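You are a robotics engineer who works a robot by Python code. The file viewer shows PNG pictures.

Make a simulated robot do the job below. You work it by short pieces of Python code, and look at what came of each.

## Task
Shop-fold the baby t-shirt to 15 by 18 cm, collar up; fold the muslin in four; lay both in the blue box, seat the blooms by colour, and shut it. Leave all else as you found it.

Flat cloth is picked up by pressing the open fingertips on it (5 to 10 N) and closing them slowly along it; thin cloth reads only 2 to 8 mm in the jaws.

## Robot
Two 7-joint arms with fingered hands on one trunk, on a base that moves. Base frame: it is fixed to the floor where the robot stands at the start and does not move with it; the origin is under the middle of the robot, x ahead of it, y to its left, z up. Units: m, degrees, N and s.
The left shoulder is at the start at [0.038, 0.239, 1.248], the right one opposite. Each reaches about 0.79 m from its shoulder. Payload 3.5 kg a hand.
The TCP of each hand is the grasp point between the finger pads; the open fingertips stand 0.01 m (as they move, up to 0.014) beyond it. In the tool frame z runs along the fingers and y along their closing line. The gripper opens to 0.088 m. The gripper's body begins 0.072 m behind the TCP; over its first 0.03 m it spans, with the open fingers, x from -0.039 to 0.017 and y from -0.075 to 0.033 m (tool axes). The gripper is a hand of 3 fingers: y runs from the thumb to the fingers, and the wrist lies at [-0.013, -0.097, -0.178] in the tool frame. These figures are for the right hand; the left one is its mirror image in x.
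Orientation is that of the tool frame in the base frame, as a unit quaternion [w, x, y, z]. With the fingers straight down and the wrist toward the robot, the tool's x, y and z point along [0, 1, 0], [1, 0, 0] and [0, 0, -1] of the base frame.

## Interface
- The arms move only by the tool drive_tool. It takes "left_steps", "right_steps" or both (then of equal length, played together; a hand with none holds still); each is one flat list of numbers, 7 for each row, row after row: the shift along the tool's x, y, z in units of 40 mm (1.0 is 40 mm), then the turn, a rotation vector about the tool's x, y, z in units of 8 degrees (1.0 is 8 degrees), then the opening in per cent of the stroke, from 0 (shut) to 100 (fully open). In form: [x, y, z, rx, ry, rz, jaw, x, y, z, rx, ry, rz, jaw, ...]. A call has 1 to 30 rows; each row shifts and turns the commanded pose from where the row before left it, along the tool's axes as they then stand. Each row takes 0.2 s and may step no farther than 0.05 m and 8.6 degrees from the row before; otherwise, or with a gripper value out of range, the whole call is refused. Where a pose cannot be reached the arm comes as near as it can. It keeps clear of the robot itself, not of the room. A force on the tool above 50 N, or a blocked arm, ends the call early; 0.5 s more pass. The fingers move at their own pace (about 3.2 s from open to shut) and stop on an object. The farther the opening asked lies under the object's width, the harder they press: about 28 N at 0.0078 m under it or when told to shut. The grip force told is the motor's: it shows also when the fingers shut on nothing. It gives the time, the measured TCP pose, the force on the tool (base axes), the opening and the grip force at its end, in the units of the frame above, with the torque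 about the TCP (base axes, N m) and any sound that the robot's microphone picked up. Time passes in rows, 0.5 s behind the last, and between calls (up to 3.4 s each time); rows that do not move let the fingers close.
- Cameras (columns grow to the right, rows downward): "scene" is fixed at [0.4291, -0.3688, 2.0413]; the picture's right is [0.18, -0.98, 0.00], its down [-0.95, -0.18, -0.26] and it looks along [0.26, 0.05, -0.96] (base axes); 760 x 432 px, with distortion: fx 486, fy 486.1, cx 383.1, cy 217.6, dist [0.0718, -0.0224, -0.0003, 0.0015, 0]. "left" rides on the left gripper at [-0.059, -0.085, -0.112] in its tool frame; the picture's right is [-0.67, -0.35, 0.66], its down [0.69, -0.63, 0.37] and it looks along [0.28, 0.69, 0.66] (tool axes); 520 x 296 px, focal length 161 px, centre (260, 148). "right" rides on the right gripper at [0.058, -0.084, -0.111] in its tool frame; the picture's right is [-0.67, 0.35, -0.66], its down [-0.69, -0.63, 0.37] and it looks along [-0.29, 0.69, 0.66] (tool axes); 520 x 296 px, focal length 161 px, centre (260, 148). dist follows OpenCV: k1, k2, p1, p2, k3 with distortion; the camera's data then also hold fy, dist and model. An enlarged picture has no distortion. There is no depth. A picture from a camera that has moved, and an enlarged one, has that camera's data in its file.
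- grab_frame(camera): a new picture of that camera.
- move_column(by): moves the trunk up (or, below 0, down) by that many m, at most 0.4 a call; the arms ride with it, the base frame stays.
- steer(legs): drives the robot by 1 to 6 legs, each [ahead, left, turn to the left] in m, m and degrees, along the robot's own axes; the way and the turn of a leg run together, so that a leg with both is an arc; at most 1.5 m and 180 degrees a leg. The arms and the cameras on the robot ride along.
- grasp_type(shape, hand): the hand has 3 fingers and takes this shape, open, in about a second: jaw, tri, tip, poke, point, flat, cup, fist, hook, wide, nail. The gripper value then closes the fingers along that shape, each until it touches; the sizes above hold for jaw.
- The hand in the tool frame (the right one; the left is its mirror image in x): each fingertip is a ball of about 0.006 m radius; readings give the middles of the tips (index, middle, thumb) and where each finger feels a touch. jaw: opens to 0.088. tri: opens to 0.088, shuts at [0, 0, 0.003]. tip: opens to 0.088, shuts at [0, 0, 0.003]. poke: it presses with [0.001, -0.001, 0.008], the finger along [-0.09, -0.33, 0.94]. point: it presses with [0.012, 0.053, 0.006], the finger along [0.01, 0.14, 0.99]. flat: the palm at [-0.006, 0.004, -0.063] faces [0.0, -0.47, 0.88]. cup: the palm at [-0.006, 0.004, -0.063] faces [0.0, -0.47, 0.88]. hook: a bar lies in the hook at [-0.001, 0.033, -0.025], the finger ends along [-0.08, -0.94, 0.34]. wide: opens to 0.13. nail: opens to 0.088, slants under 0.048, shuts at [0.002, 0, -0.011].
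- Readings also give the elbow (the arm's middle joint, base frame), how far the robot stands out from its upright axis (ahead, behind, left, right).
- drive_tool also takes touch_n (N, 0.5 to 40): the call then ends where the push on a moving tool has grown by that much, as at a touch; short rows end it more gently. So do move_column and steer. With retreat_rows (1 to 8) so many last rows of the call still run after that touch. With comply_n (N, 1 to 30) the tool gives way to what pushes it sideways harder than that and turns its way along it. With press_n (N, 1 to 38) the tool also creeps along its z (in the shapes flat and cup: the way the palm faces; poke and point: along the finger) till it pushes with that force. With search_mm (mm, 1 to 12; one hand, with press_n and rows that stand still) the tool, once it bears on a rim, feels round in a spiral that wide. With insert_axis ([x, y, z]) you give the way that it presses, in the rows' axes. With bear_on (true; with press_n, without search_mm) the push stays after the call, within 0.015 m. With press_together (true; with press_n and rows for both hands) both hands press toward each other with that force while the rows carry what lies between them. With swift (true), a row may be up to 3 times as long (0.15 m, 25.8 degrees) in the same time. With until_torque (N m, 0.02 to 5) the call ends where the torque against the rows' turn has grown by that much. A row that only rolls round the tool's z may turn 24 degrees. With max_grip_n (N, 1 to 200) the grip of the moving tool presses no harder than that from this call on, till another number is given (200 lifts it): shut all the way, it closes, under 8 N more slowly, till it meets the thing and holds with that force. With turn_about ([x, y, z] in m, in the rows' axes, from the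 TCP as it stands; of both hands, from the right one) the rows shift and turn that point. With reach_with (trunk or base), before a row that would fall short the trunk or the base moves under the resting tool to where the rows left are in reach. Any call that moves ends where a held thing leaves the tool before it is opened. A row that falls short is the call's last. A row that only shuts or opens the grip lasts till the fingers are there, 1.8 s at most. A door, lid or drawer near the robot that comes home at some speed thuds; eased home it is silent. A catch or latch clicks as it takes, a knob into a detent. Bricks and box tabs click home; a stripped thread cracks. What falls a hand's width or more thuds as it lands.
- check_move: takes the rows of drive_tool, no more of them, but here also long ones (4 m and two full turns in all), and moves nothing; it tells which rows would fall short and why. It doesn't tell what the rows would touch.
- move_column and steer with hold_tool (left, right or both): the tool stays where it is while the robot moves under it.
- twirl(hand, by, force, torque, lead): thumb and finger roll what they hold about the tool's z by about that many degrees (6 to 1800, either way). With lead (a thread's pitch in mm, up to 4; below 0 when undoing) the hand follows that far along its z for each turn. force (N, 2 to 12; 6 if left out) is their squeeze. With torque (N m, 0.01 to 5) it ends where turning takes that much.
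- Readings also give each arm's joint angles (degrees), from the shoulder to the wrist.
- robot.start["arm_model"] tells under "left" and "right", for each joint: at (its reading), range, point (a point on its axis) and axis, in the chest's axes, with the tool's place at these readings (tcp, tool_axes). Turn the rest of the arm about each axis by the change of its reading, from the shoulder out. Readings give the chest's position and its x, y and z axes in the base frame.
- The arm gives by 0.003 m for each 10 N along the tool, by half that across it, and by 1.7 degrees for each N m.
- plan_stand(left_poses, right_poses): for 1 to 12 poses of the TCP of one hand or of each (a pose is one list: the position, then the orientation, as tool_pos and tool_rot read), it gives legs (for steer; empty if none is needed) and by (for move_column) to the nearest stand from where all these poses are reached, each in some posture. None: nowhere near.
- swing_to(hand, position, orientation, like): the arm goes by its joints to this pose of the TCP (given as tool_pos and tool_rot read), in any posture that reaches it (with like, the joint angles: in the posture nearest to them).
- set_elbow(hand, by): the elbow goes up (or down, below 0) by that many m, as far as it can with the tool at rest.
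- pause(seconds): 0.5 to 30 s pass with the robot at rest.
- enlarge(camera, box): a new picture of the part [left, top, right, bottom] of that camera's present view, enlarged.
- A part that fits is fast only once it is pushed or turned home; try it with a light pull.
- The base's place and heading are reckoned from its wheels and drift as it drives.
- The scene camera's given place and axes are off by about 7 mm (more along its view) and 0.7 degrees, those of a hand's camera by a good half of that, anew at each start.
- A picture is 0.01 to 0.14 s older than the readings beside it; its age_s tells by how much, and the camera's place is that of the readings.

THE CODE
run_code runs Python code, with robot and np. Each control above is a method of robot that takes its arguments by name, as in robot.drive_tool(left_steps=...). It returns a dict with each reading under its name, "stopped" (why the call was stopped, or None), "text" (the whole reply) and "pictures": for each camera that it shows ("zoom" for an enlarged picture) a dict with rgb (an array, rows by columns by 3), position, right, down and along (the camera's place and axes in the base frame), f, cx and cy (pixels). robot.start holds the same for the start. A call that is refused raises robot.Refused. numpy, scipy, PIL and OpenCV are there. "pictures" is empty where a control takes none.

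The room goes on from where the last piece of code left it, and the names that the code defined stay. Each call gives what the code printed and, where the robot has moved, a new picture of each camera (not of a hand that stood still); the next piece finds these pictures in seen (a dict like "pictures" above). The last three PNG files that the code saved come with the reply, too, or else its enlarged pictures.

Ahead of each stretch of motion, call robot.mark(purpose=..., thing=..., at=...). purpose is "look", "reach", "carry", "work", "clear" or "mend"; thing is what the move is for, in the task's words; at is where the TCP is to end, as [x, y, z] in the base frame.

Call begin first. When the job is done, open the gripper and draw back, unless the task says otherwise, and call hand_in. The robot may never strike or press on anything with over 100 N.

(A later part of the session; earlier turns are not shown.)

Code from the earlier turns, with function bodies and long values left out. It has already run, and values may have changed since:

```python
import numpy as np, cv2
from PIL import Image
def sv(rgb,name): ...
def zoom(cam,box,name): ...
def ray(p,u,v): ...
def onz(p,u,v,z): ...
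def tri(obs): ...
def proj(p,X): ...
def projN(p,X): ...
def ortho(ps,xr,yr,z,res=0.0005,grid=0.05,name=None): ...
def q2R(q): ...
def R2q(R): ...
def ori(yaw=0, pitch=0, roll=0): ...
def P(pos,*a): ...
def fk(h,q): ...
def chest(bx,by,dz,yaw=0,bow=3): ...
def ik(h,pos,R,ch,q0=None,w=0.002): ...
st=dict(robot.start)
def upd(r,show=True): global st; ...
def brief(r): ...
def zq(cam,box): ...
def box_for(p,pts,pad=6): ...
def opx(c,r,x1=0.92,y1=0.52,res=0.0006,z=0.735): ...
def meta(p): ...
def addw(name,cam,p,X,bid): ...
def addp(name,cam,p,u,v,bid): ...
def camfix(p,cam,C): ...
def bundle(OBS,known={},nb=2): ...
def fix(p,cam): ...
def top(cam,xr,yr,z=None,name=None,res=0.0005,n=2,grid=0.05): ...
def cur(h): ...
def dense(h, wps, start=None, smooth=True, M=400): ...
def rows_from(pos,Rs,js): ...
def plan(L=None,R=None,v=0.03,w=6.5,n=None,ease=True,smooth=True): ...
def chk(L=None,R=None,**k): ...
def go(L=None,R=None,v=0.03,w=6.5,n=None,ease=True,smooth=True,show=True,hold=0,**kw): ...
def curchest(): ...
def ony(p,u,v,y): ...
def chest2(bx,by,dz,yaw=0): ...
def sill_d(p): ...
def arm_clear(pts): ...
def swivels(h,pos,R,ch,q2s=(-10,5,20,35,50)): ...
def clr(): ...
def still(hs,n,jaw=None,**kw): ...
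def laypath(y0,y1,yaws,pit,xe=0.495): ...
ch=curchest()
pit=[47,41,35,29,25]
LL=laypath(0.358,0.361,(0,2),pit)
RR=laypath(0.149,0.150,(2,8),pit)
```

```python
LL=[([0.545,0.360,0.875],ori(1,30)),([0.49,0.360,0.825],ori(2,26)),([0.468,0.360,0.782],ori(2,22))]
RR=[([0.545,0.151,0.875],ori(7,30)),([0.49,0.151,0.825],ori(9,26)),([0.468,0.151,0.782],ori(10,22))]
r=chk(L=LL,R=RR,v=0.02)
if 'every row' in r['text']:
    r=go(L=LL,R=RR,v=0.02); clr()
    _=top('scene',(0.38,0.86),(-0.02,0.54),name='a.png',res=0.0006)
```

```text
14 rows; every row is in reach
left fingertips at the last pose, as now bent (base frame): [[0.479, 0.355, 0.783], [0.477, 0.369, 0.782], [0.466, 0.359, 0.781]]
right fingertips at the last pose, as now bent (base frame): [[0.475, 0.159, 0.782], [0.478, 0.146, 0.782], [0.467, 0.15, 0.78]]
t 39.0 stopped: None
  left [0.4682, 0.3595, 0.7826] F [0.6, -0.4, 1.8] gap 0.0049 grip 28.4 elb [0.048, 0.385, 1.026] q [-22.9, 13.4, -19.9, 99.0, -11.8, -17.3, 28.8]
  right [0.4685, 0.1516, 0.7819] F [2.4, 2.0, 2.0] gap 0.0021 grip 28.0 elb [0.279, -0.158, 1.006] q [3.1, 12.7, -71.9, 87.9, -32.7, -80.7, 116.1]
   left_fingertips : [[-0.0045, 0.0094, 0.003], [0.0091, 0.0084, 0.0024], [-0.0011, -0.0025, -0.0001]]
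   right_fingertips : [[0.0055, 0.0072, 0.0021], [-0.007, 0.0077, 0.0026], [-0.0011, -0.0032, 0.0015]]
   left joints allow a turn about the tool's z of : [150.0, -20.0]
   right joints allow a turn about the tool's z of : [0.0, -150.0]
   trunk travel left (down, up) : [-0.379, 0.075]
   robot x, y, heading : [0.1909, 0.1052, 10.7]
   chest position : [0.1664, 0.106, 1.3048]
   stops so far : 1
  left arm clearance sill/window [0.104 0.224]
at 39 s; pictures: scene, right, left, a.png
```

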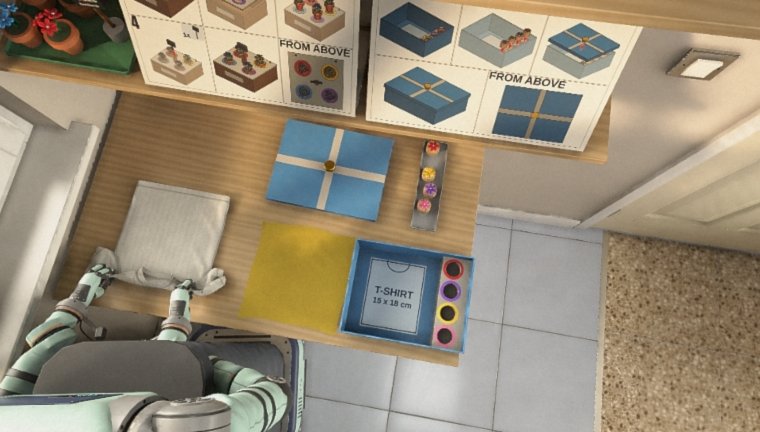

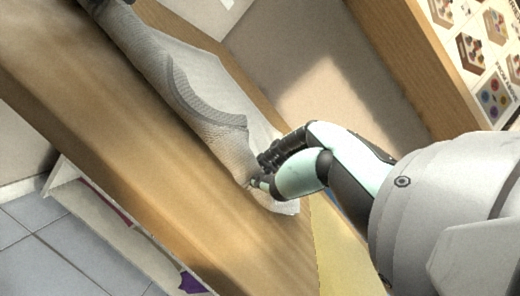

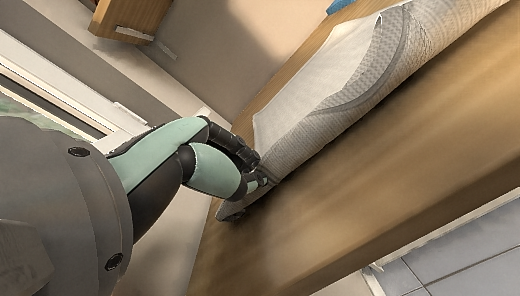

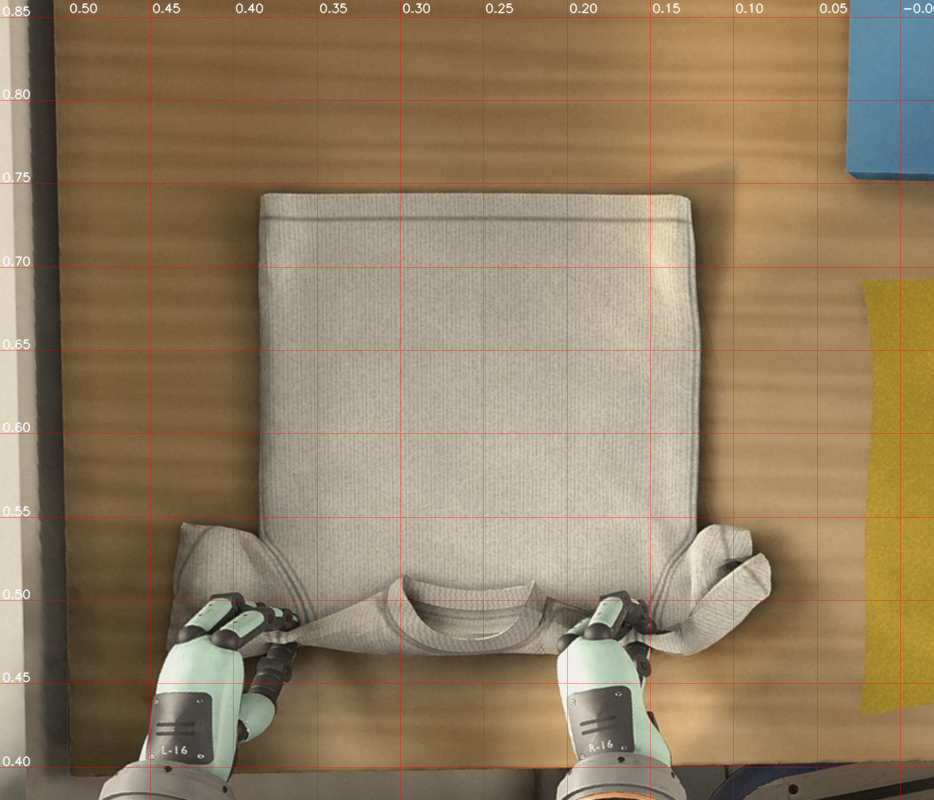

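```python
robot.mark(purpose='clear',thing='baby t-shirt',at=[0.468,0.36,0.782])
r=still(['left','right'],8,jaw=50)
_=top('scene',(0.36,0.80),(-0.02,0.54),name='a.png',res=0.0006)
```

```text
t 42.5 stopped: None
  left [0.4682, 0.3596, 0.7826] F [0.4, -0.2, 1.8] gap 0.0425 grip 0.0 elb [0.048, 0.385, 1.026] q [-22.9, 13.4, -19.9, 99.0, -11.8, -17.4, 28.8]
  right [0.4685, 0.1516, 0.7819] F [2.3, 1.5, 1.8] gap 0.0424 grip 0.0 elb [0.279, -0.158, 1.006] q [3.1, 12.7, -71.9, 87.9, -32.7, -80.7, 116.1]
   left_mean force : [0.52, -0.2, 1.88]
   left_fingertips : [[-0.0054, 0.0264, 0.0029], [0.0096, 0.0281, 0.003], [-0.0002, -0.0281, 0.0028]]
   right_mean force : [2.28, 1.57, 1.86]
   right_fingertips : [[0.0042, 0.027, 0.0034], [-0.0085, 0.0276, 0.0031], [0.0007, -0.0286, 0.0026]]
   left joints allow a turn about the tool's z of : [150.0, -20.0]
   right joints allow a turn about the tool's z of : [0.0, -150.0]
   trunk travel left (down, up) : [-0.379, 0.075]
   robot x, y, heading : [0.1909, 0.1052, 10.7]
   chest position : [0.1663, 0.106, 1.3048]
   stops so far : 1
at 43 s; pictures: scene, right, left, a.png
```

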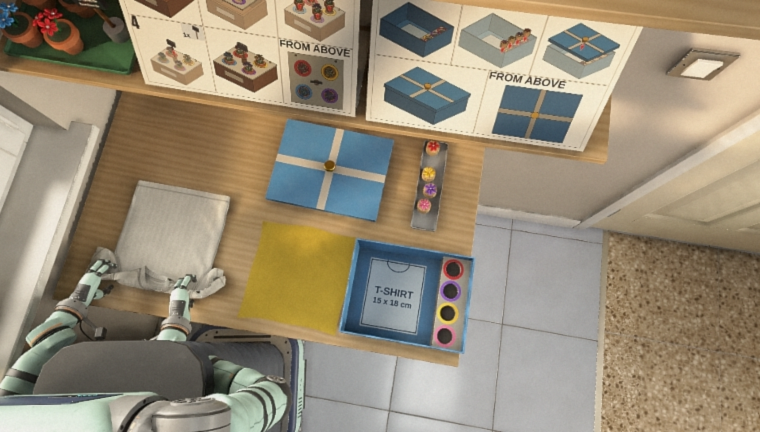

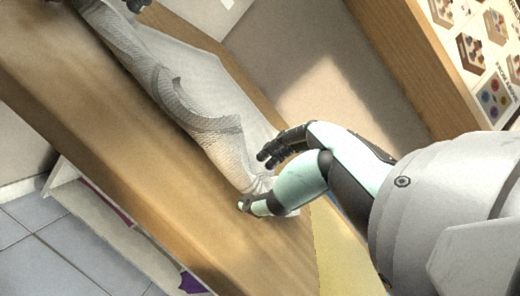

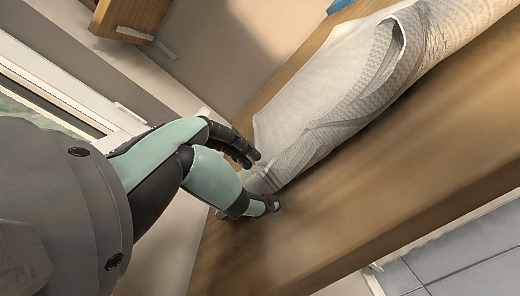

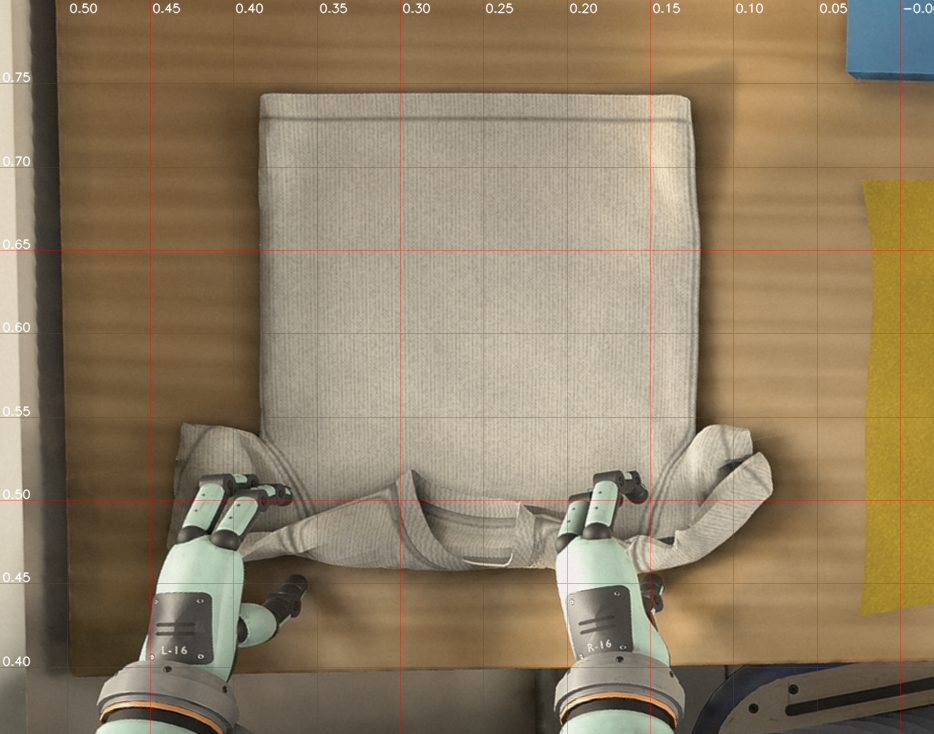

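```python
fs=fix(seen['scene'],'scene'); frr=fix(seen['right'],'right'); fll=fix(seen['left'],'left')
for nm,X,uv in (('neckL',[0.517,0.293,0.762],(178,76)),('neckR',[0.498,0.229,0.762],(240,115))):
    print(nm,tri([(fs,*proj(fs,X)),(frr,*uv)]))
def sweep(y,yaw,p0=-8):
    a=[([0.478,y[0],0.812],ori(yaw[0],14),50),([0.52,y[1],0.815],ori(yaw[1],0),10),([0.535,y[1],0.795],ori(yaw[1],p0),0),([0.533,y[1],0.775],None,0)]
    b=[([0.485,y[1],0.776],),([0.46,y[1],0.782],),([0.44,y[1],0.779],),([0.415,y[1],0.775],)]
    return a,b
La,Lb=sweep((0.357,0.337),(0,-12)); Ra,Rb=sweep((0.154,0.175),(14,25))
_=chk(L=La+Lb,R=Ra+Rb,v=0.015)
```

```text
neckL (array([0.5162, 0.2922, 0.7668]), [0.0016, 0.0016])
neckR (array([0.4959, 0.2116, 0.8001]), [0.0003, 0.0003])
27 rows; every row is in reach
left fingertips at the last pose, as now bent (base frame): [[0.44, 0.327, 0.768], [0.444, 0.341, 0.767], [0.388, 0.343, 0.776]]
right fingertips at the last pose, as now bent (base frame): [[0.437, 0.191, 0.768], [0.444, 0.178, 0.768], [0.39, 0.163, 0.776]]
at 43 s; pictures: scene
```

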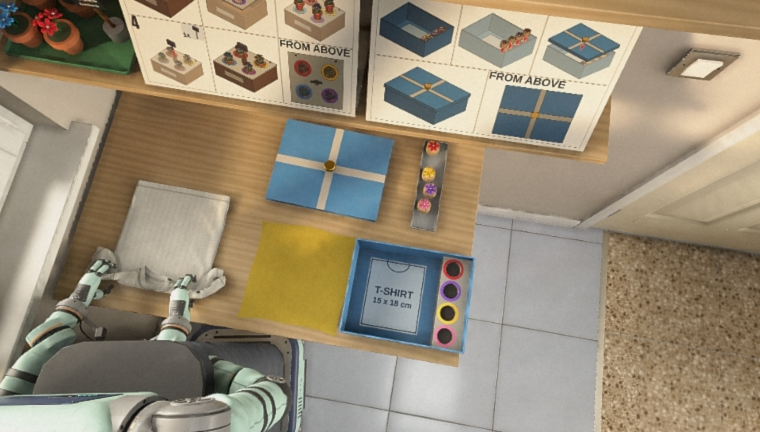

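```python
robot.mark(purpose='mend',thing='baby t-shirt',at=[0.415,0.337,0.775])
r=go(L=La,R=Ra,v=0.014,w=4)
if not r['stopped']:
    r=go(L=Lb,R=Rb,v=0.012); clr()
_=top('scene',(0.36,0.80),(-0.02,0.54),name='a.png',res=0.0006)
```

```text
t 46.3 stopped: None
  left [0.5332, 0.337, 0.7746] F [-0.7, 2.4, -0.4] gap 0.0 grip 2.9 elb [0.199, 0.457, 1.025] q [6.8, 22.4, -32.8, 90.7, 33.2, -64.2, 29.5]
  right [0.533, 0.175, 0.7753] F [2.7, 0.4, -0.7] gap 0.0 grip 12.8 elb [0.378, -0.131, 1.029] q [21.1, 12.2, -60.4, 83.7, 20.9, -75.8, 76.0]
   left_fingertips : [[-0.0045, -0.0004, 0.0018], [0.0105, 0.001, 0.0036], [0.0033, 0.0, -0.0001]]
   right_fingertips : [[0.0053, -0.0011, 0.0019], [-0.0092, 0.0004, 0.0024], [-0.0002, 0.0026, 0.0002]]
   left joints allow a turn about the tool's z of : [120.0, -60.0]
   right joints allow a turn about the tool's z of : [40.0, -60.0]
   trunk travel left (down, up) : [-0.379, 0.075]
   robot x, y, heading : [0.1909, 0.1052, 10.7]
   chest position : [0.1681, 0.1065, 1.3047]
   stops so far : 1
t 49.6 stopped: None
  left [0.4143, 0.3377, 0.7754] F [1.5, 1.7, -0.3] gap 0.0 grip 28.0 elb [0.088, 0.468, 1.037] q [-12.4, 28.8, -33.4, 108.7, 25.3, -61.8, 31.4]
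  right [0.4151, 0.1749, 0.7754] F [2.0, 0.8, -0.2] gap 0.0 grip 27.3 elb [0.303, -0.146, 1.008] q [7.4, 11.5, -67.8, 95.7, 9.6, -85.1, 85.0]
   left_fingertips : [[-0.0045, -0.007, -0.0004], [0.0091, 0.0011, 0.0033], [0.0016, 0.0083, -0.0034]]
   right_fingertips : [[0.0057, -0.0056, 0.0008], [-0.0092, -0.005, -0.0006], [-0.0008, 0.0133, -0.0047]]
   left joints allow a turn about the tool's z of : [320.0, -50.0]
   right joints allow a turn about the tool's z of : [20.0, -80.0]
   trunk travel left (down, up) : [-0.379, 0.075]
   robot x, y, heading : [0.1909, 0.1052, 10.7]
   chest position : [0.1667, 0.1064, 1.3048]
   stops so far : 1
  left arm clearance sill/window [0.125 0.141]
at 50 s; pictures: scene, right, left, a.png
```

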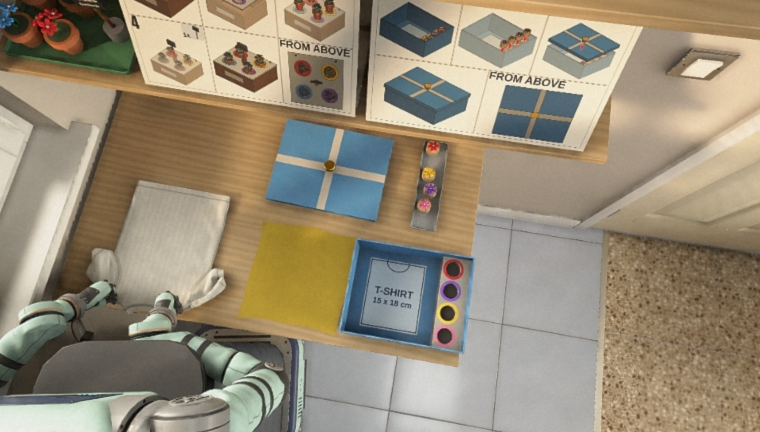

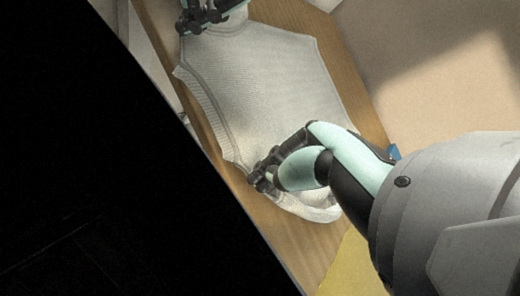

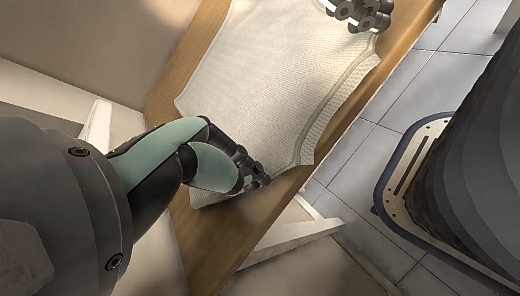

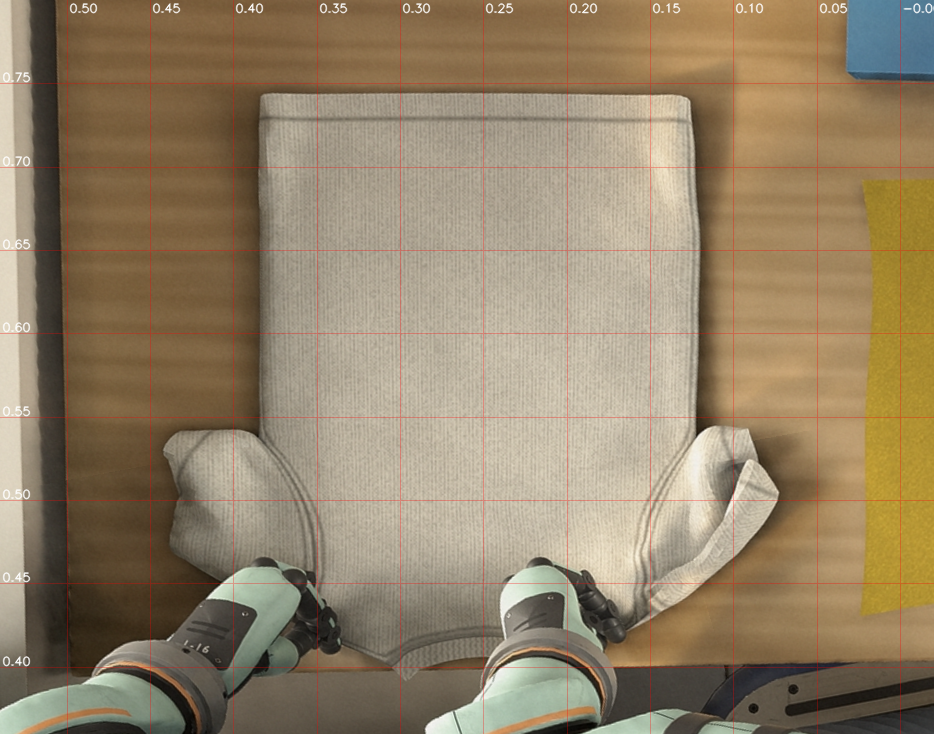

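```python
for dz in (0.06,0.0,-0.04,-0.08):
    ch=chest2(0.191,0.105,dz,10.7); print('dz',dz)
    for h,pos,yaws in(('left',[0.725,0.368,0.768],(45,60,75,90)),('left',[0.725,0.29,0.768],(60,90)),('right',[0.725,0.14,0.768],(60,90)),('right',[0.725,0.22,0.768],(60,90)),('right',[0.52,0.425,0.768],(60,75,90)),('left',[0.52,0.425,0.768],(60,90))):
        o=[]
        for yw in yaws:
            q,e,er,pts=ik(h,pos,ori(yw),ch,q0=st[h+'_joint angles']); o.append((yw,round(e,3),np.round(q).astype(int).tolist()))
        print('  ',h,pos[:2],[(a,b,c[3],c[4:]) for a,b,c in o])
```

```text
dz 0.06
   left [0.725, 0.368] [(45, np.float64(0.009), 12, [-5, -48, 96]), (60, np.float64(0.019), 11, [0, -57, 112]), (75, np.float64(0.03), 11, [-14, -65, 123]), (90, np.float64(0.04), 11, [-18, -72, 135])]
   left [0.725, 0.29] [(60, np.float64(0.026), 11, [2, -62, 119]), (90, np.float64(0.047), 11, [-1, -77, 143])]
   right [0.725, 0.14] [(60, np.float64(0.001), 20, [71, -39, -47]), (90, np.float64(0.022), 11, [97, -54, -80])]
   right [0.725, 0.22] [(60, np.float64(0.021), 11, [76, -28, -43]), (90, np.float64(0.04), 11, [98, -44, -75])]
   right [0.52, 0.425] [(60, np.float64(0.038), 28, [35, -25, 50]), (75, np.float64(0.039), 25, [62, -19, 10]), (90, np.float64(0.044), 22, [95, -21, -32])]
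   left [0.52, 0.425] [(60, np.float64(0.0), 85, [-11, -80, 91]), (90, np.float64(0.0), 75, [-15, -98, 121])]
dz 0.0
   left [0.725, 0.368] [(45, np.float64(0.0), 52, [3, -77, 90]), (60, np.float64(0.0), 42, [3, -84, 108]), (75, np.float64(0.0), 21, [11, -85, 127]), (90, np.float64(0.011), 11, [7, -87, 139])]
   left [0.725, 0.29] [(60, np.float64(0.0), 31, [4, -85, 118]), (90, np.float64(0.019), 11, [16, -91, 147])]
   right [0.725, 0.14] [(60, np.float64(0.0), 59, [66, -49, -8]), (90, np.float64(0.0), 36, [79, -73, -56])]
   right [0.725, 0.22] [(60, np.float64(0.0), 42, [62, -45, -9]), (90, np.float64(0.008), 12, [79, -58, -66])]
   right [0.52, 0.425] [(60, np.float64(0.004), 33, [46, -37, 52]), (75, np.float64(0.004), 29, [68, -30, 16]), (90, np.float64(0.009), 25, [95, -31, -22])]
   left [0.52, 0.425] [(60, np.float64(0.0), 102, [-9, -89, 83]), (90, np.float64(0.0), 93, [-18, -104, 111])]
dz -0.04
   left [0.725, 0.368] [(45, np.float64(0.0), 66, [4, -88, 86]), (60, np.float64(0.0), 59, [0, -96, 103]), (75, np.float64(0.0), 48, [1, -103, 121]), (90, np.float64(0.0), 31, [9, -107, 141])]
   left [0.725, 0.29] [(60, np.float64(0.0), 52, [-2, -98, 112]), (90, np.float64(0.003), 12, [21, -101, 149])]
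   right [0.725, 0.14] [(60, np.float64(0.0), 72, [65, -56, 4]), (90, np.float64(0.0), 56, [82, -80, -41])]
   right [0.725, 0.22] [(60, np.float64(0.0), 59, [60, -54, 6]), (90, np.float64(0.0), 38, [76, -72, -45])]
   right [0.52, 0.425] [(60, np.float64(0.0), 49, [30, -57, 44]), (75, np.float64(0.0), 47, [44, -52, 19]), (90, np.float64(0.0), 39, [56, -54, -12])]
   left [0.52, 0.425] [(60, np.float64(0.0), 112, [-8, -96, 78]), (90, np.float64(0.0), 103, [-20, -109, 105])]
dz -0.08
   left [0.725, 0.368] [(45, np.float64(0.0), 77, [5, -97, 82]), (60, np.float64(0.0), 71, [-1, -104, 98]), (75, np.float64(0.0), 62, [-4, -111, 115]), (90, np.float64(0.0), 51, [-2, -119, 134])]
   left [0.725, 0.29] [(60, np.float64(0.0), 65, [-6, -107, 106]), (90, np.float64(0.0), 41, [1, -121, 145])]
   right [0.725, 0.14] [(60, np.float64(0.0), 83, [66, -64, 12]), (90, np.float64(0.0), 68, [84, -87, -30])]
   right [0.725, 0.22] [(60, np.float64(0.0), 71, [60, -63, 15]), (90, np.float64(0.0), 55, [78, -80, -31])]
   right [0.52, 0.425] [(60, np.float64(0.0), 61, [32, -70, 48]), (75, np.float64(0.0), 60, [44, -64, 26]), (90, np.float64(0.0), 55, [56, -64, 1])]
   left [0.52, 0.425] [(60, np.float64(0.0), 120, [-7, -102, 73]), (90, np.float64(0.0), 111, [-19, -116, 103])]
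at 50 s; pictures: none, as the robot has not moved
```

```python
L=[([0.43,0.34,0.82],ori(-8,-6),15),([0.58,0.355,0.90],ori(15,0),30),([0.70,0.36,0.92],ori(35,0),38)]
Rw=[([0.43,0.168,0.82],ori(28,-6),15),([0.495,0.085,0.85],ori(50,0),50)]
r=chk(L=L,R=Rw)
ch=chest2(0.191,0.105,-0.035,10.7)
for pos,Rr in (([0.70,0.36,0.92],ori(35)),([0.725,0.368,0.768],ori(75)),([0.52,0.42,0.768],ori(75)),([0.52,0.33,0.85],ori(75,10)),([0.52,0.24,0.785],ori(75,20))):
    print(pos,[(int(q[1]),int(q[3]),np.round(pts[3],2).tolist(),np.round(arm_clear(pts),2).tolist()) for q,pts in swivels('left',pos,Rr,ch,(0,15,25,40))])
if 'every row' in r['text']:
    robot.mark(purpose='reach',thing='baby t-shirt',at=[0.50,0.085,0.785])
    r=go(L=L,R=Rw); clr()
    if not r['stopped']:
        r=upd(robot.move_column(by=-0.09,hold_tool='both')); clr()
    _=top('scene',(0.36,0.80),(-0.02,0.54),name='a.png',res=0.0006)
```

```text
16 rows; every row is in reach
left fingertips at the last pose, as now bent (base frame): [[0.698, 0.353, 0.919], [0.697, 0.368, 0.916], [0.707, 0.365, 0.922]]
right fingertips at the last pose, as now bent (base frame): [[0.488, 0.084, 0.849], [0.499, 0.075, 0.85], [0.505, 0.094, 0.853]]
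[0.7, 0.36, 0.92] [(0, 95, [0.36, 0.36, 0.96], [0.13, 0.25]), (14, 96, [0.38, 0.43, 0.98], [0.1, 0.18]), (24, 96, [0.39, 0.47, 1.01], [0.13, 0.14]), (39, 97, [0.42, 0.52, 1.09], [0.21, 0.09])]
[0.725, 0.368, 0.768] [(0, 46, [0.41, 0.35, 1.0], [0.17, 0.26]), (14, 46, [0.45, 0.4, 1.05], [0.17, 0.21])]
[0.52, 0.42, 0.768] [(0, 106, [0.2, 0.34, 0.9], [0.12, 0.26]), (14, 106, [0.21, 0.42, 0.91], [0.06, 0.19]), (24, 106, [0.23, 0.47, 0.93], [0.05, 0.14]), (39, 107, [0.28, 0.53, 0.99], [0.09, 0.08])]
[0.52, 0.33, 0.85] [(0, 111, [0.24, 0.34, 0.91], [0.13, 0.26])]
[0.52, 0.24, 0.785] []
t 56.0 stopped: None
  left [0.701, 0.3597, 0.9187] F [0.1, 0.6, -0.1] gap 0.032 grip 0.0 elb [0.345, 0.414, 1.069] q [33.4, 11.9, -26.7, 78.9, 24.4, -96.9, 86.7]
  right [0.4954, 0.0849, 0.8493] F [1.0, -0.6, -1.5] gap 0.0428 grip 0.1 elb [0.391, -0.275, 1.084] q [19.7, 42.1, -67.0, 117.1, 25.7, -63.1, 59.4]
   left_fingertips : [[-0.0048, 0.0222, 0.0035], [0.0089, 0.0229, 0.0038], [0.0015, -0.024, 0.0025]]
   right_fingertips : [[0.005, 0.0276, 0.0028], [-0.0099, 0.0281, 0.0029], [-0.0004, -0.0276, 0.0031]]
   left joints allow a turn about the tool's z of : [120.0, -70.0]
   right joints allow a turn about the tool's z of : [80.0, -50.0]
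   trunk travel left (down, up) : [-0.379, 0.075]
   robot x, y, heading : [0.1909, 0.1052, 10.7]
   chest position : [0.1687, 0.1054, 1.3055]
   stops so far : 1
  left arm clearance sill/window [0.192 0.195]
t 58.0 stopped: None
  left [0.7014, 0.36, 0.9199] F [0.3, 0.9, 0.4] gap 0.032 grip 0.1 elb [0.369, 0.401, 0.976] q [37.2, 8.4, -16.6, 94.7, 32.0, -120.3, 87.2]
  right [0.4957, 0.0849, 0.8501] F [3.8, 0.8, 1.8] gap 0.0428 grip 0.0 elb [0.425, -0.284, 1.009] q [25.1, 46.4, -61.0, 135.8, 39.0, -83.3, 67.2]
   left_fingertips : [[-0.0048, 0.0222, 0.0035], [0.0089, 0.0229, 0.0038], [0.0015, -0.024, 0.0025]]
   right_fingertips : [[0.005, 0.0276, 0.0028], [-0.0099, 0.0281, 0.0029], [-0.0004, -0.0276, 0.0031]]
   trunk travel left (down, up) : [-0.289, 0.165]
   robot x, y, heading : [0.1909, 0.1052, 10.7]
   chest position : [0.1859, 0.1086, 1.2143]
   stops so far : 1
  left arm clearance sill/window [0.113 0.209]
at 58 s; pictures: scene, right, left, a.png
```

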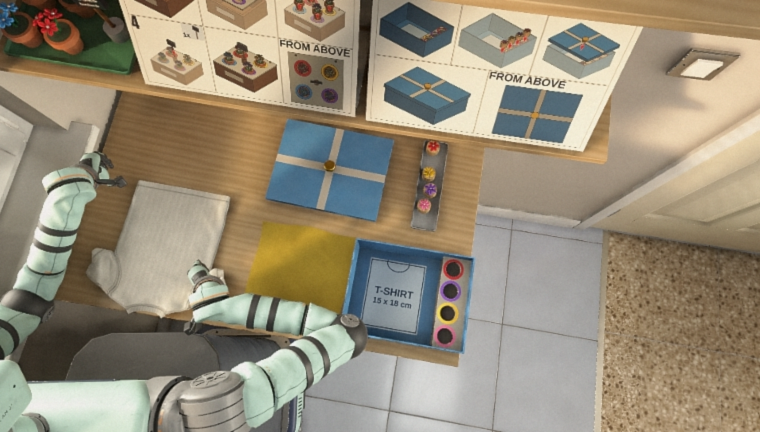

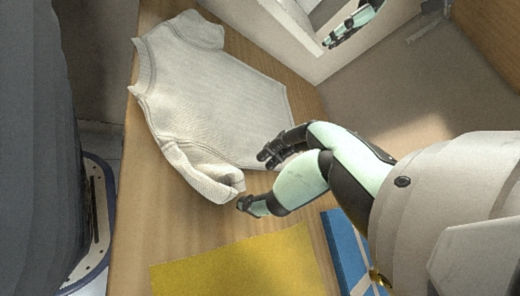

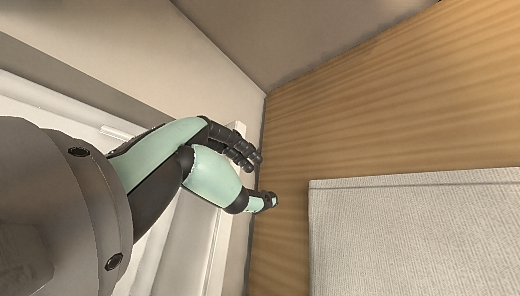

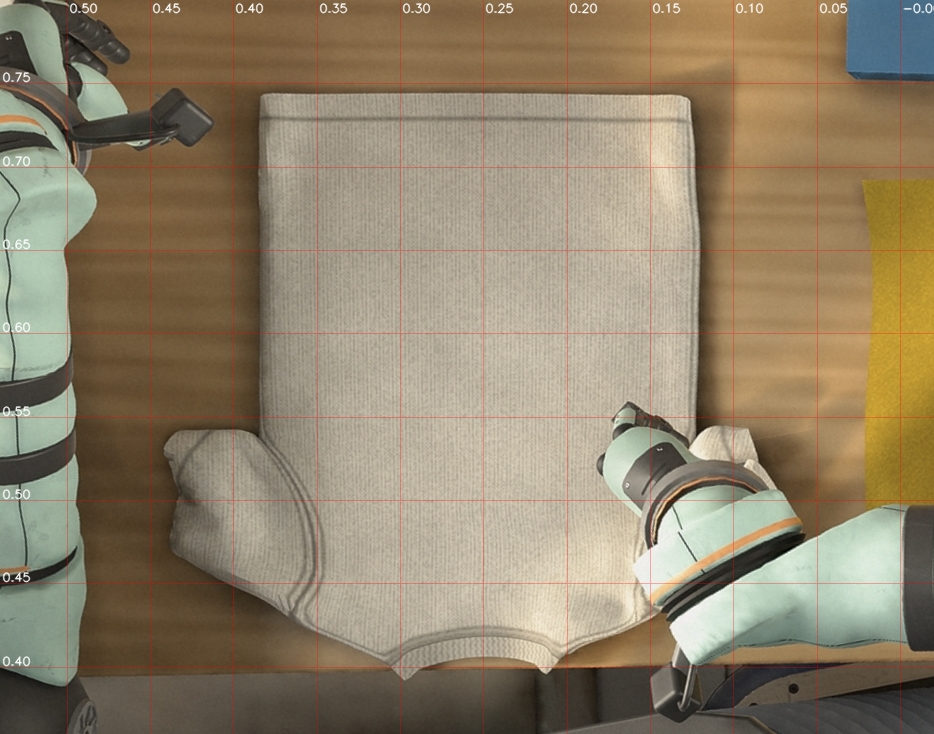

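```python
za=zoom('right',[140,125,280,215],'a.png'); Image.open('a.png').resize((1040,592),Image.BICUBIC).save('a.png')
zb3=zoom('right',[150,0,250,60],'b.png'); Image.open('b.png').resize((1040,592),Image.BICUBIC).save('b.png')
ps=top('right',(0.38,0.60),(0.0,0.25),name='c.png',res=0.0003,n=1)
```

```text
(296, 520, 3)
(296, 520, 3)
at 58 s; pictures: a.png, b.png, c.png
```

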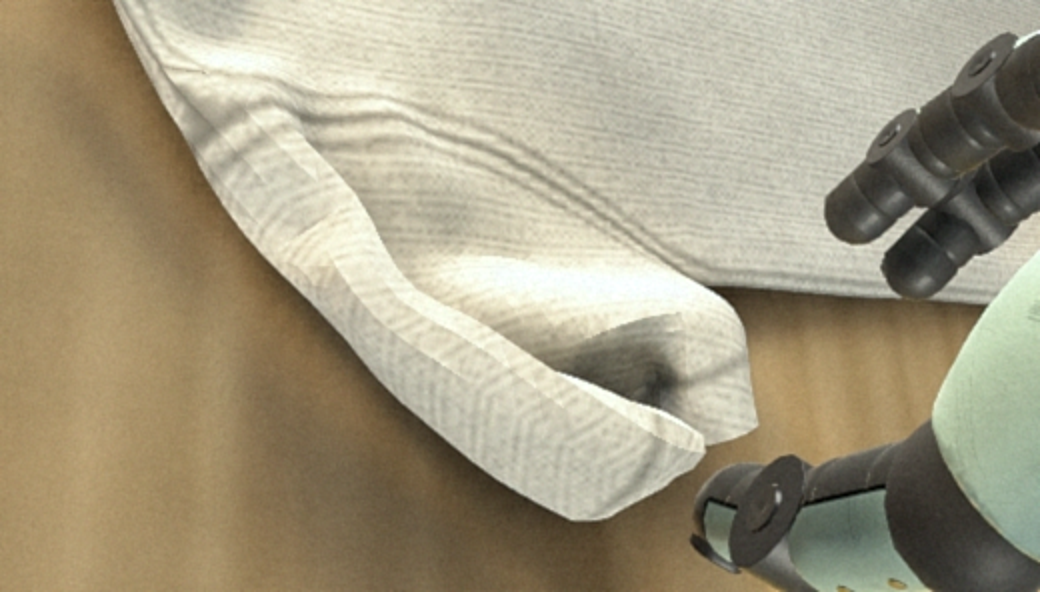

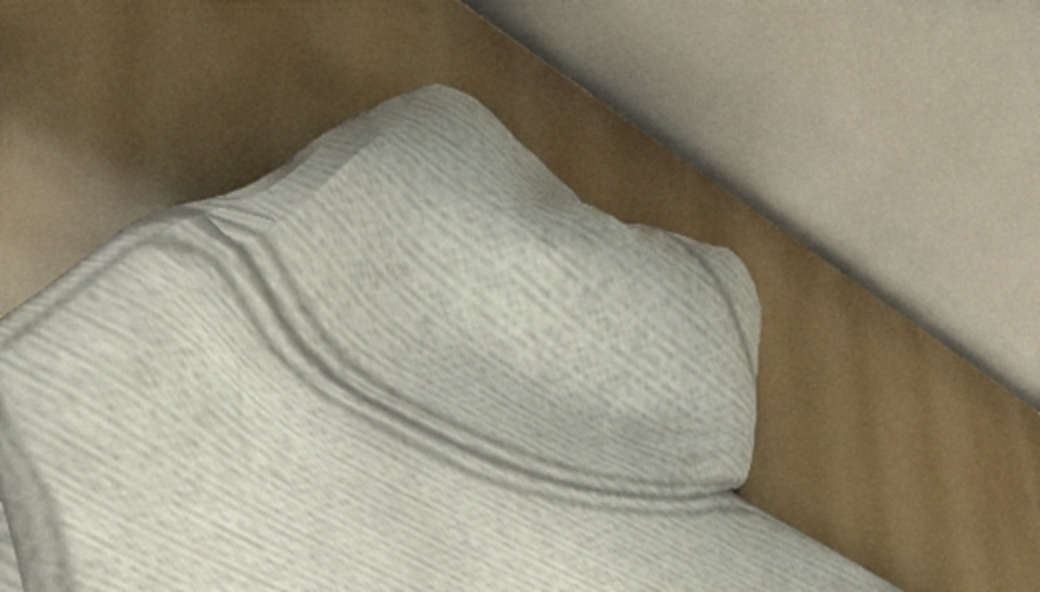

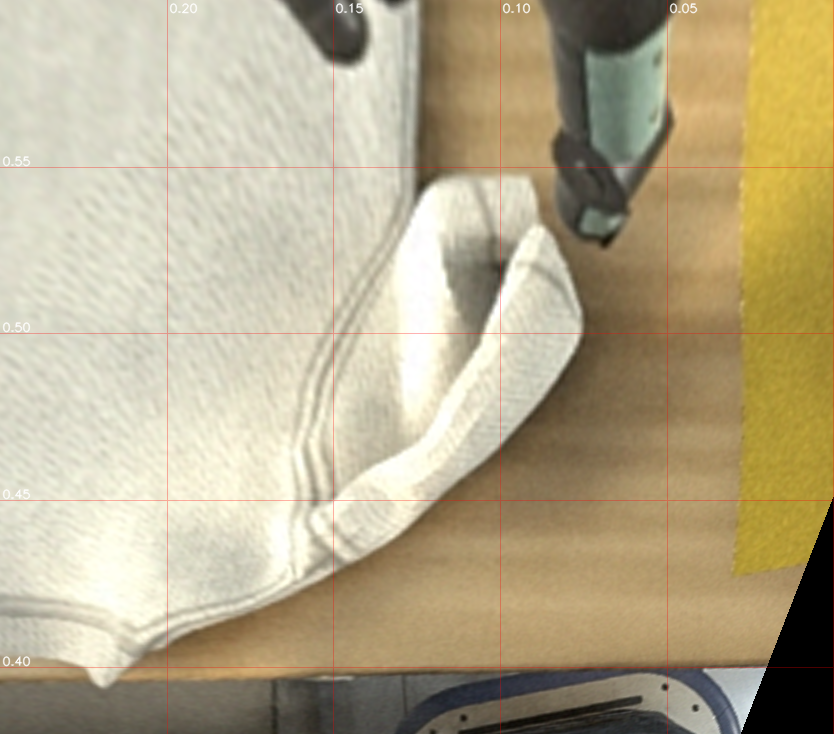

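```python
def segd(a,b,c,d):
    t=np.linspace(0,1,12); A=a+(b-a)*t[:,None]; B=c+(d-c)*t[:,None]
    return np.linalg.norm(A[:,None]-B[None],axis=-1).min()
def caps(h,q,ch):
    cp,cR=ch; p,Rm,pts=fk(h,q); W=[cp+cR@x for x in pts]; T=cp+cR@p; Rw_=cR@Rm; s=1 if h=='right' else -1
    tf=lambda v:T+Rw_@np.array([s*v[0],v[1],v[2]])
    return [(W[1],W[3],0.055),(W[3],W[5],0.05),(W[5],tf([-0.013,-0.05,-0.125]),0.055),(tf([-0.01,-0.03,-0.10]),tf([0,0,-0.035]),0.04),(tf([0,0,-0.03]),T,0.015),(tf([0.058,-0.085,-0.112]),tf([0.02,-0.08,-0.14]),0.022)]
def gap2(qL,qR,ch=None):
    ch=ch or curchest(); return min(segd(a,b,c,d)-r1-r2 for a,b,r1 in caps('left',qL,ch) for c,d,r2 in caps('right',qR,ch))
def gapposes(h,poses,qo=None,ch=None):
    ch=ch or curchest(); o='left' if h=='right' else 'right'; qo=st[o+'_joint angles'] if qo is None else qo; q=st[h+'_joint angles']; out=[]
    for w in poses:
        q,e,er,pts=ik(h,w[0],w[1],ch,q0=q); out.append((round(float(e),3),round(float(gap2(*((qo,q) if h=='right' else (q,qo)),ch)),3)))
    return out
G=[([0.498,0.085,0.7725],ori(55),55)]
F=[([0.497,0.085,0.805],ori(60,0),0),([0.495,0.125,0.845],ori(70,-4)),([0.495,0.19,0.853],ori(80,-10)),([0.495,0.255,0.825],ori(90,-16)),([0.495,0.285,0.787],ori(98,-20))]
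print(gapposes('right',G+F))
_=chk(R=G+F)
```

```text
[(0.0, 0.246), (0.0, 0.233), (0.0, 0.174), (0.0, 0.096), (0.0, 0.033), (0.0, 0.008)]
16 rows; every row is in reach
right fingertips at the last pose, as now bent (base frame): [[0.485, 0.308, 0.774], [0.5, 0.311, 0.773], [0.498, 0.258, 0.793]]
at 58 s; pictures: scene
```

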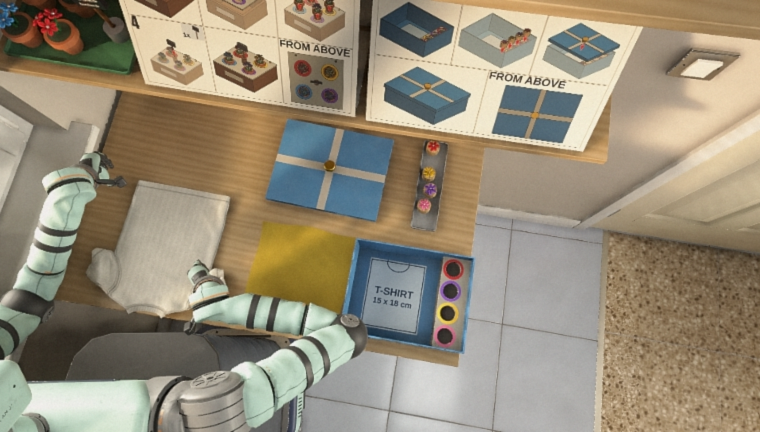

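```python
ch=curchest()
PK=([0.70,0.37,1.15],ori(20,15))
LS=[([0.52,0.42,0.768],ori(75)),([0.52,0.38,0.84],ori(85,5))]
for q,pts in swivels('left',*PK,ch,(0,15,30,45)):
    print(np.round(q),np.round(pts[3],2),np.round(pts[5],2),np.round(arm_clear(pts),2),gapposes('right',F[-1:]+LS,qo=q))
r=chk(L=[(*PK,38)],R=G)
```

```text
[  55.    0.    2.  112.   40. -142.   67.] [0.44 0.36 1.04] [0.56 0.33 1.3 ] [0.19 0.25] [(0.0, 0.025), (0.0, 0.011), (0.0, 0.011)]
[  56.   15.   -9.  112.   59. -146.   87.] [0.44 0.43 1.06] [0.56 0.33 1.3 ] [0.18 0.18] [(0.0, 0.089), (0.0, 0.057), (0.0, 0.061)]
[  59.   30.  -20.  112.   72. -141.  101.] [0.43 0.49 1.1 ] [0.56 0.33 1.3 ] [0.21 0.12] [(0.0, 0.151), (0.0, 0.128), (0.0, 0.13)]
[  67.   45.  -35.  112.   78. -128.  108.] [0.42 0.54 1.16] [0.56 0.33 1.3 ] [0.27 0.07] [(0.0, 0.193), (0.0, 0.197), (0.0, 0.168)]
10 rows; every row is in reach
left fingertips at the last pose, as now bent (base frame): [[0.722, 0.373, 1.152], [0.718, 0.386, 1.151], [0.678, 0.363, 1.14]]
right fingertips at the last pose, as now bent (base frame): [[0.509, 0.11, 0.769], [0.522, 0.102, 0.769], [0.482, 0.062, 0.769]]
at 58 s; pictures: scene
```

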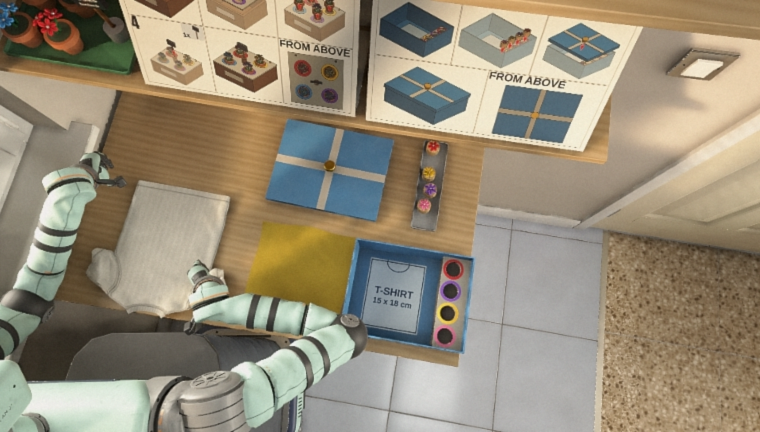

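```python
robot.mark(purpose='reach',thing='baby t-shirt',at=[0.498,0.085,0.772])
r=go(L=[([0.70,0.375,1.16],ori(20,18),38)],R=[([0.498,0.085,0.772],ori(55),52)],v=0.032); clr()
if not r['stopped']:
    za=zoom('right',[170,110,350,240],'a.png')
    r=still(['right'],10,jaw=0)
    za=zoom('right',[170,110,350,240],'b.png')
```

```text
t 60.5 stopped: None
  left [0.6993, 0.3747, 1.1594] F [1.7, -0.1, -0.1] gap 0.032 grip 0.0 elb [0.438, 0.415, 1.05] q [55.1, 12.2, -5.7, 113.9, 53.3, -144.6, 81.6]
  right [0.4978, 0.0849, 0.7718] F [2.5, 0.2, 3.4] gap 0.0449 grip 0.1 elb [0.412, -0.282, 0.999] q [22.9, 45.2, -66.6, 121.9, 28.8, -63.6, 55.4]
   left_fingertips : [[-0.0048, 0.0222, 0.0035], [0.0089, 0.0229, 0.0038], [0.0015, -0.024, 0.0025]]
   right_fingertips : [[0.0046, 0.0283, 0.0027], [-0.0099, 0.0281, 0.0029], [0.0001, -0.0283, 0.003]]
   left joints allow a turn about the tool's z of : [150.0, -70.0]
   right joints allow a turn about the tool's z of : [80.0, -50.0]
   trunk travel left (down, up) : [-0.289, 0.165]
   robot x, y, heading : [0.1909, 0.1052, 10.7]
   chest position : [0.1862, 0.1085, 1.2136]
   stops so far : 1
  left arm clearance sill/window [0.173 0.194]
(296, 520, 3)
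t 63.2 stopped: None
  left [0.6993, 0.3752, 1.159] F [1.6, 0.0, -0.1] gap 0.032 grip 0.1 elb [0.438, 0.416, 1.05] q [55.1, 12.2, -5.7, 113.9, 53.2, -144.6, 81.6]
  right [0.4977, 0.0847, 0.7711] F [1.4, 0.4, 2.7] gap 0.0066 grip 28.2 elb [0.412, -0.283, 0.999] q [22.9, 45.2, -66.6, 121.9, 28.8, -63.5, 55.4]
   left_mean force : [1.54, -0.19, -0.04]
   left_fingertips : [[-0.0048, 0.0222, 0.0035], [0.0089, 0.0229, 0.0038], [0.0015, -0.024, 0.0025]]
   right_mean force : [1.85, 0.43, 2.78]
   right_fingertips : [[0.0065, 0.0085, 0.0032], [-0.0092, 0.0058, 0.0012], [0.0016, -0.0016, -0.0008]]
   right joints allow a turn about the tool's z of : [80.0, -50.0]
   trunk travel left (down, up) : [-0.289, 0.165]
   robot x, y, heading : [0.1909, 0.1052, 10.7]
   chest position : [0.1862, 0.1088, 1.2136]
   stops so far : 1
(296, 520, 3)
at 63 s; pictures: scene, right, left, a.png, b.png
```

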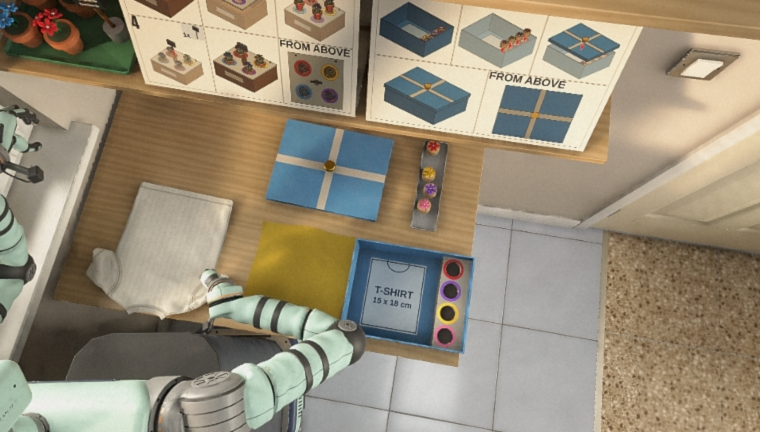

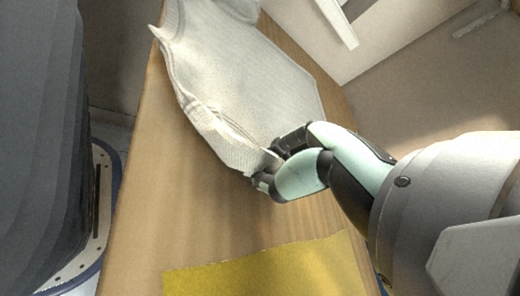

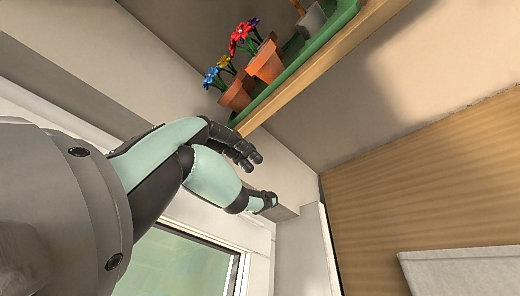

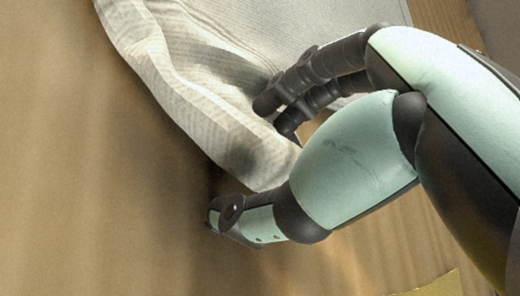

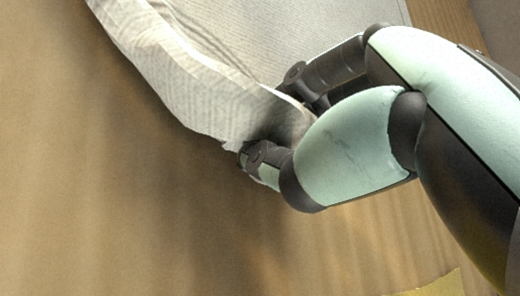

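```python
_=top('scene',(0.36,0.80),(-0.02,0.54),name='a.png',res=0.0006)
_=top('right',(0.38,0.60),(0.0,0.25),name='c.png',res=0.0003,n=1)
```

```text
at 63 s; pictures: a.png, c.png
```

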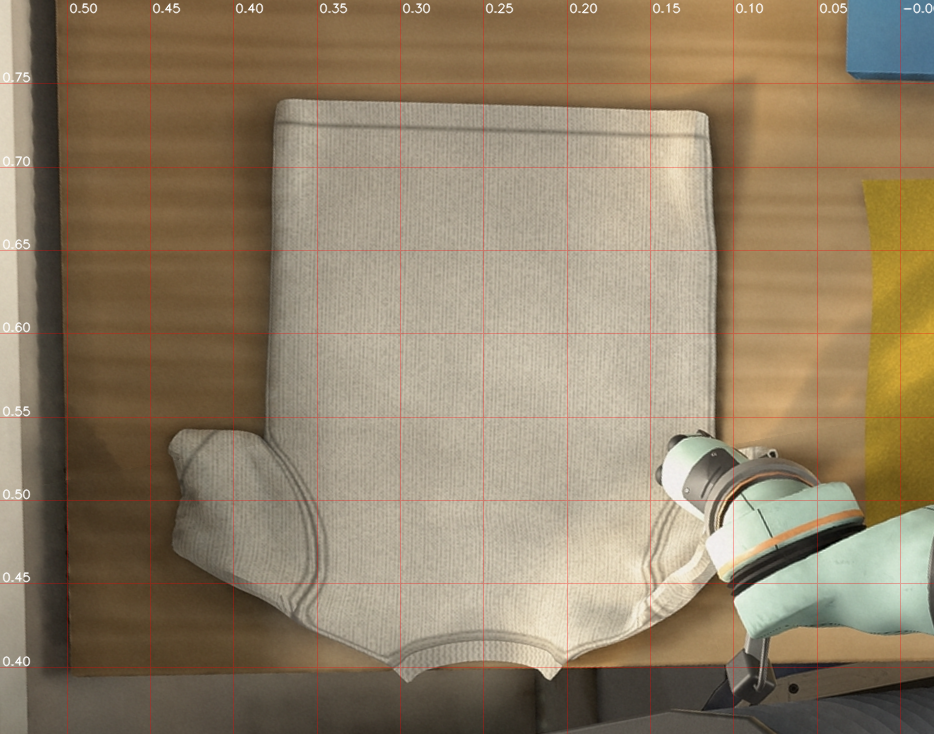

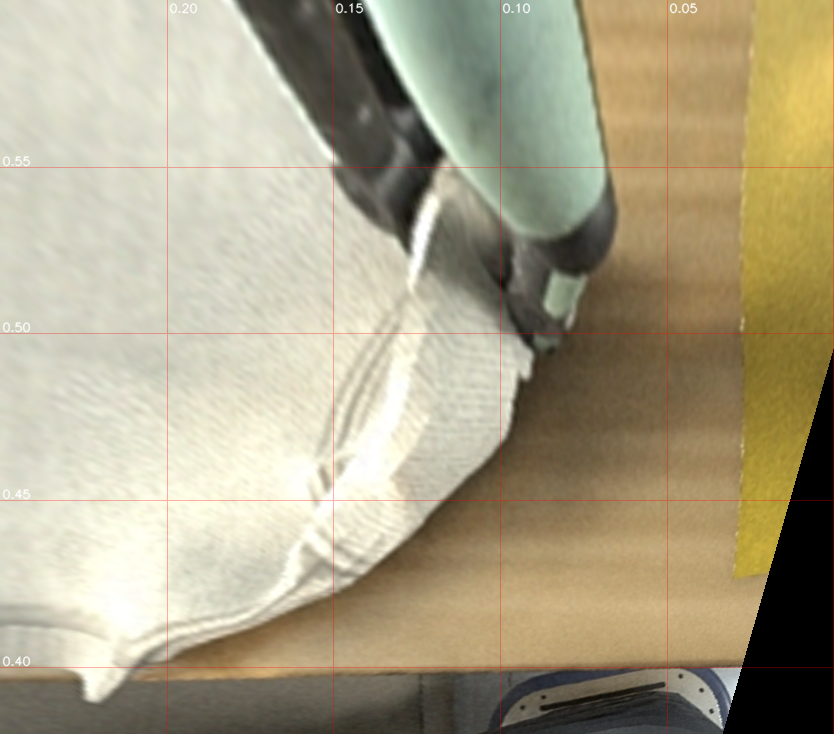

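```python
robot.mark(purpose='work',thing='baby t-shirt',at=[0.497,0.25,0.79])
F=[([0.498,0.092,0.80],ori(62,0)),([0.497,0.125,0.83],ori(72,-5)),([0.497,0.175,0.838],ori(83,-11)),([0.497,0.225,0.818],ori(93,-17)),([0.497,0.25,0.792],ori(98,-20))]
r=go(R=F,v=0.016,w=4.5)
_=top('scene',(0.36,0.80),(-0.02,0.54),name='a.png',res=0.0006)
_=top('right',(0.38,0.76),(0.08,0.42),name='b.png',res=0.0005,n=2)
```

```text
t 67.6 stopped: None
  left [0.6992, 0.3761, 1.1588] F [1.6, -0.4, -0.3] gap 0.032 grip 0.1 elb [0.438, 0.415, 1.049] q [55.0, 12.1, -5.7, 114.1, 53.3, -144.8, 81.6]
  right [0.4966, 0.2508, 0.792] F [1.1, 1.2, 3.3] gap 0.0038 grip 28.1 elb [0.527, -0.06, 1.047] q [59.8, 12.5, -79.6, 87.7, 77.5, -77.8, 21.6]
   left_fingertips : [[-0.0048, 0.0222, 0.0035], [0.0089, 0.0229, 0.0038], [0.0015, -0.024, 0.0025]]
   right_fingertips : [[0.0065, 0.0085, 0.0032], [-0.008, 0.0066, 0.0021], [-0.0001, -0.0022, 0.0004]]
   right joints allow a turn about the tool's z of : [90.0, -70.0]
   trunk travel left (down, up) : [-0.289, 0.165]
   robot x, y, heading : [0.1909, 0.1052, 10.7]
   chest position : [0.1869, 0.1099, 1.2136]
   stops so far : 1
at 68 s; pictures: scene, right, a.png, b.png
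```

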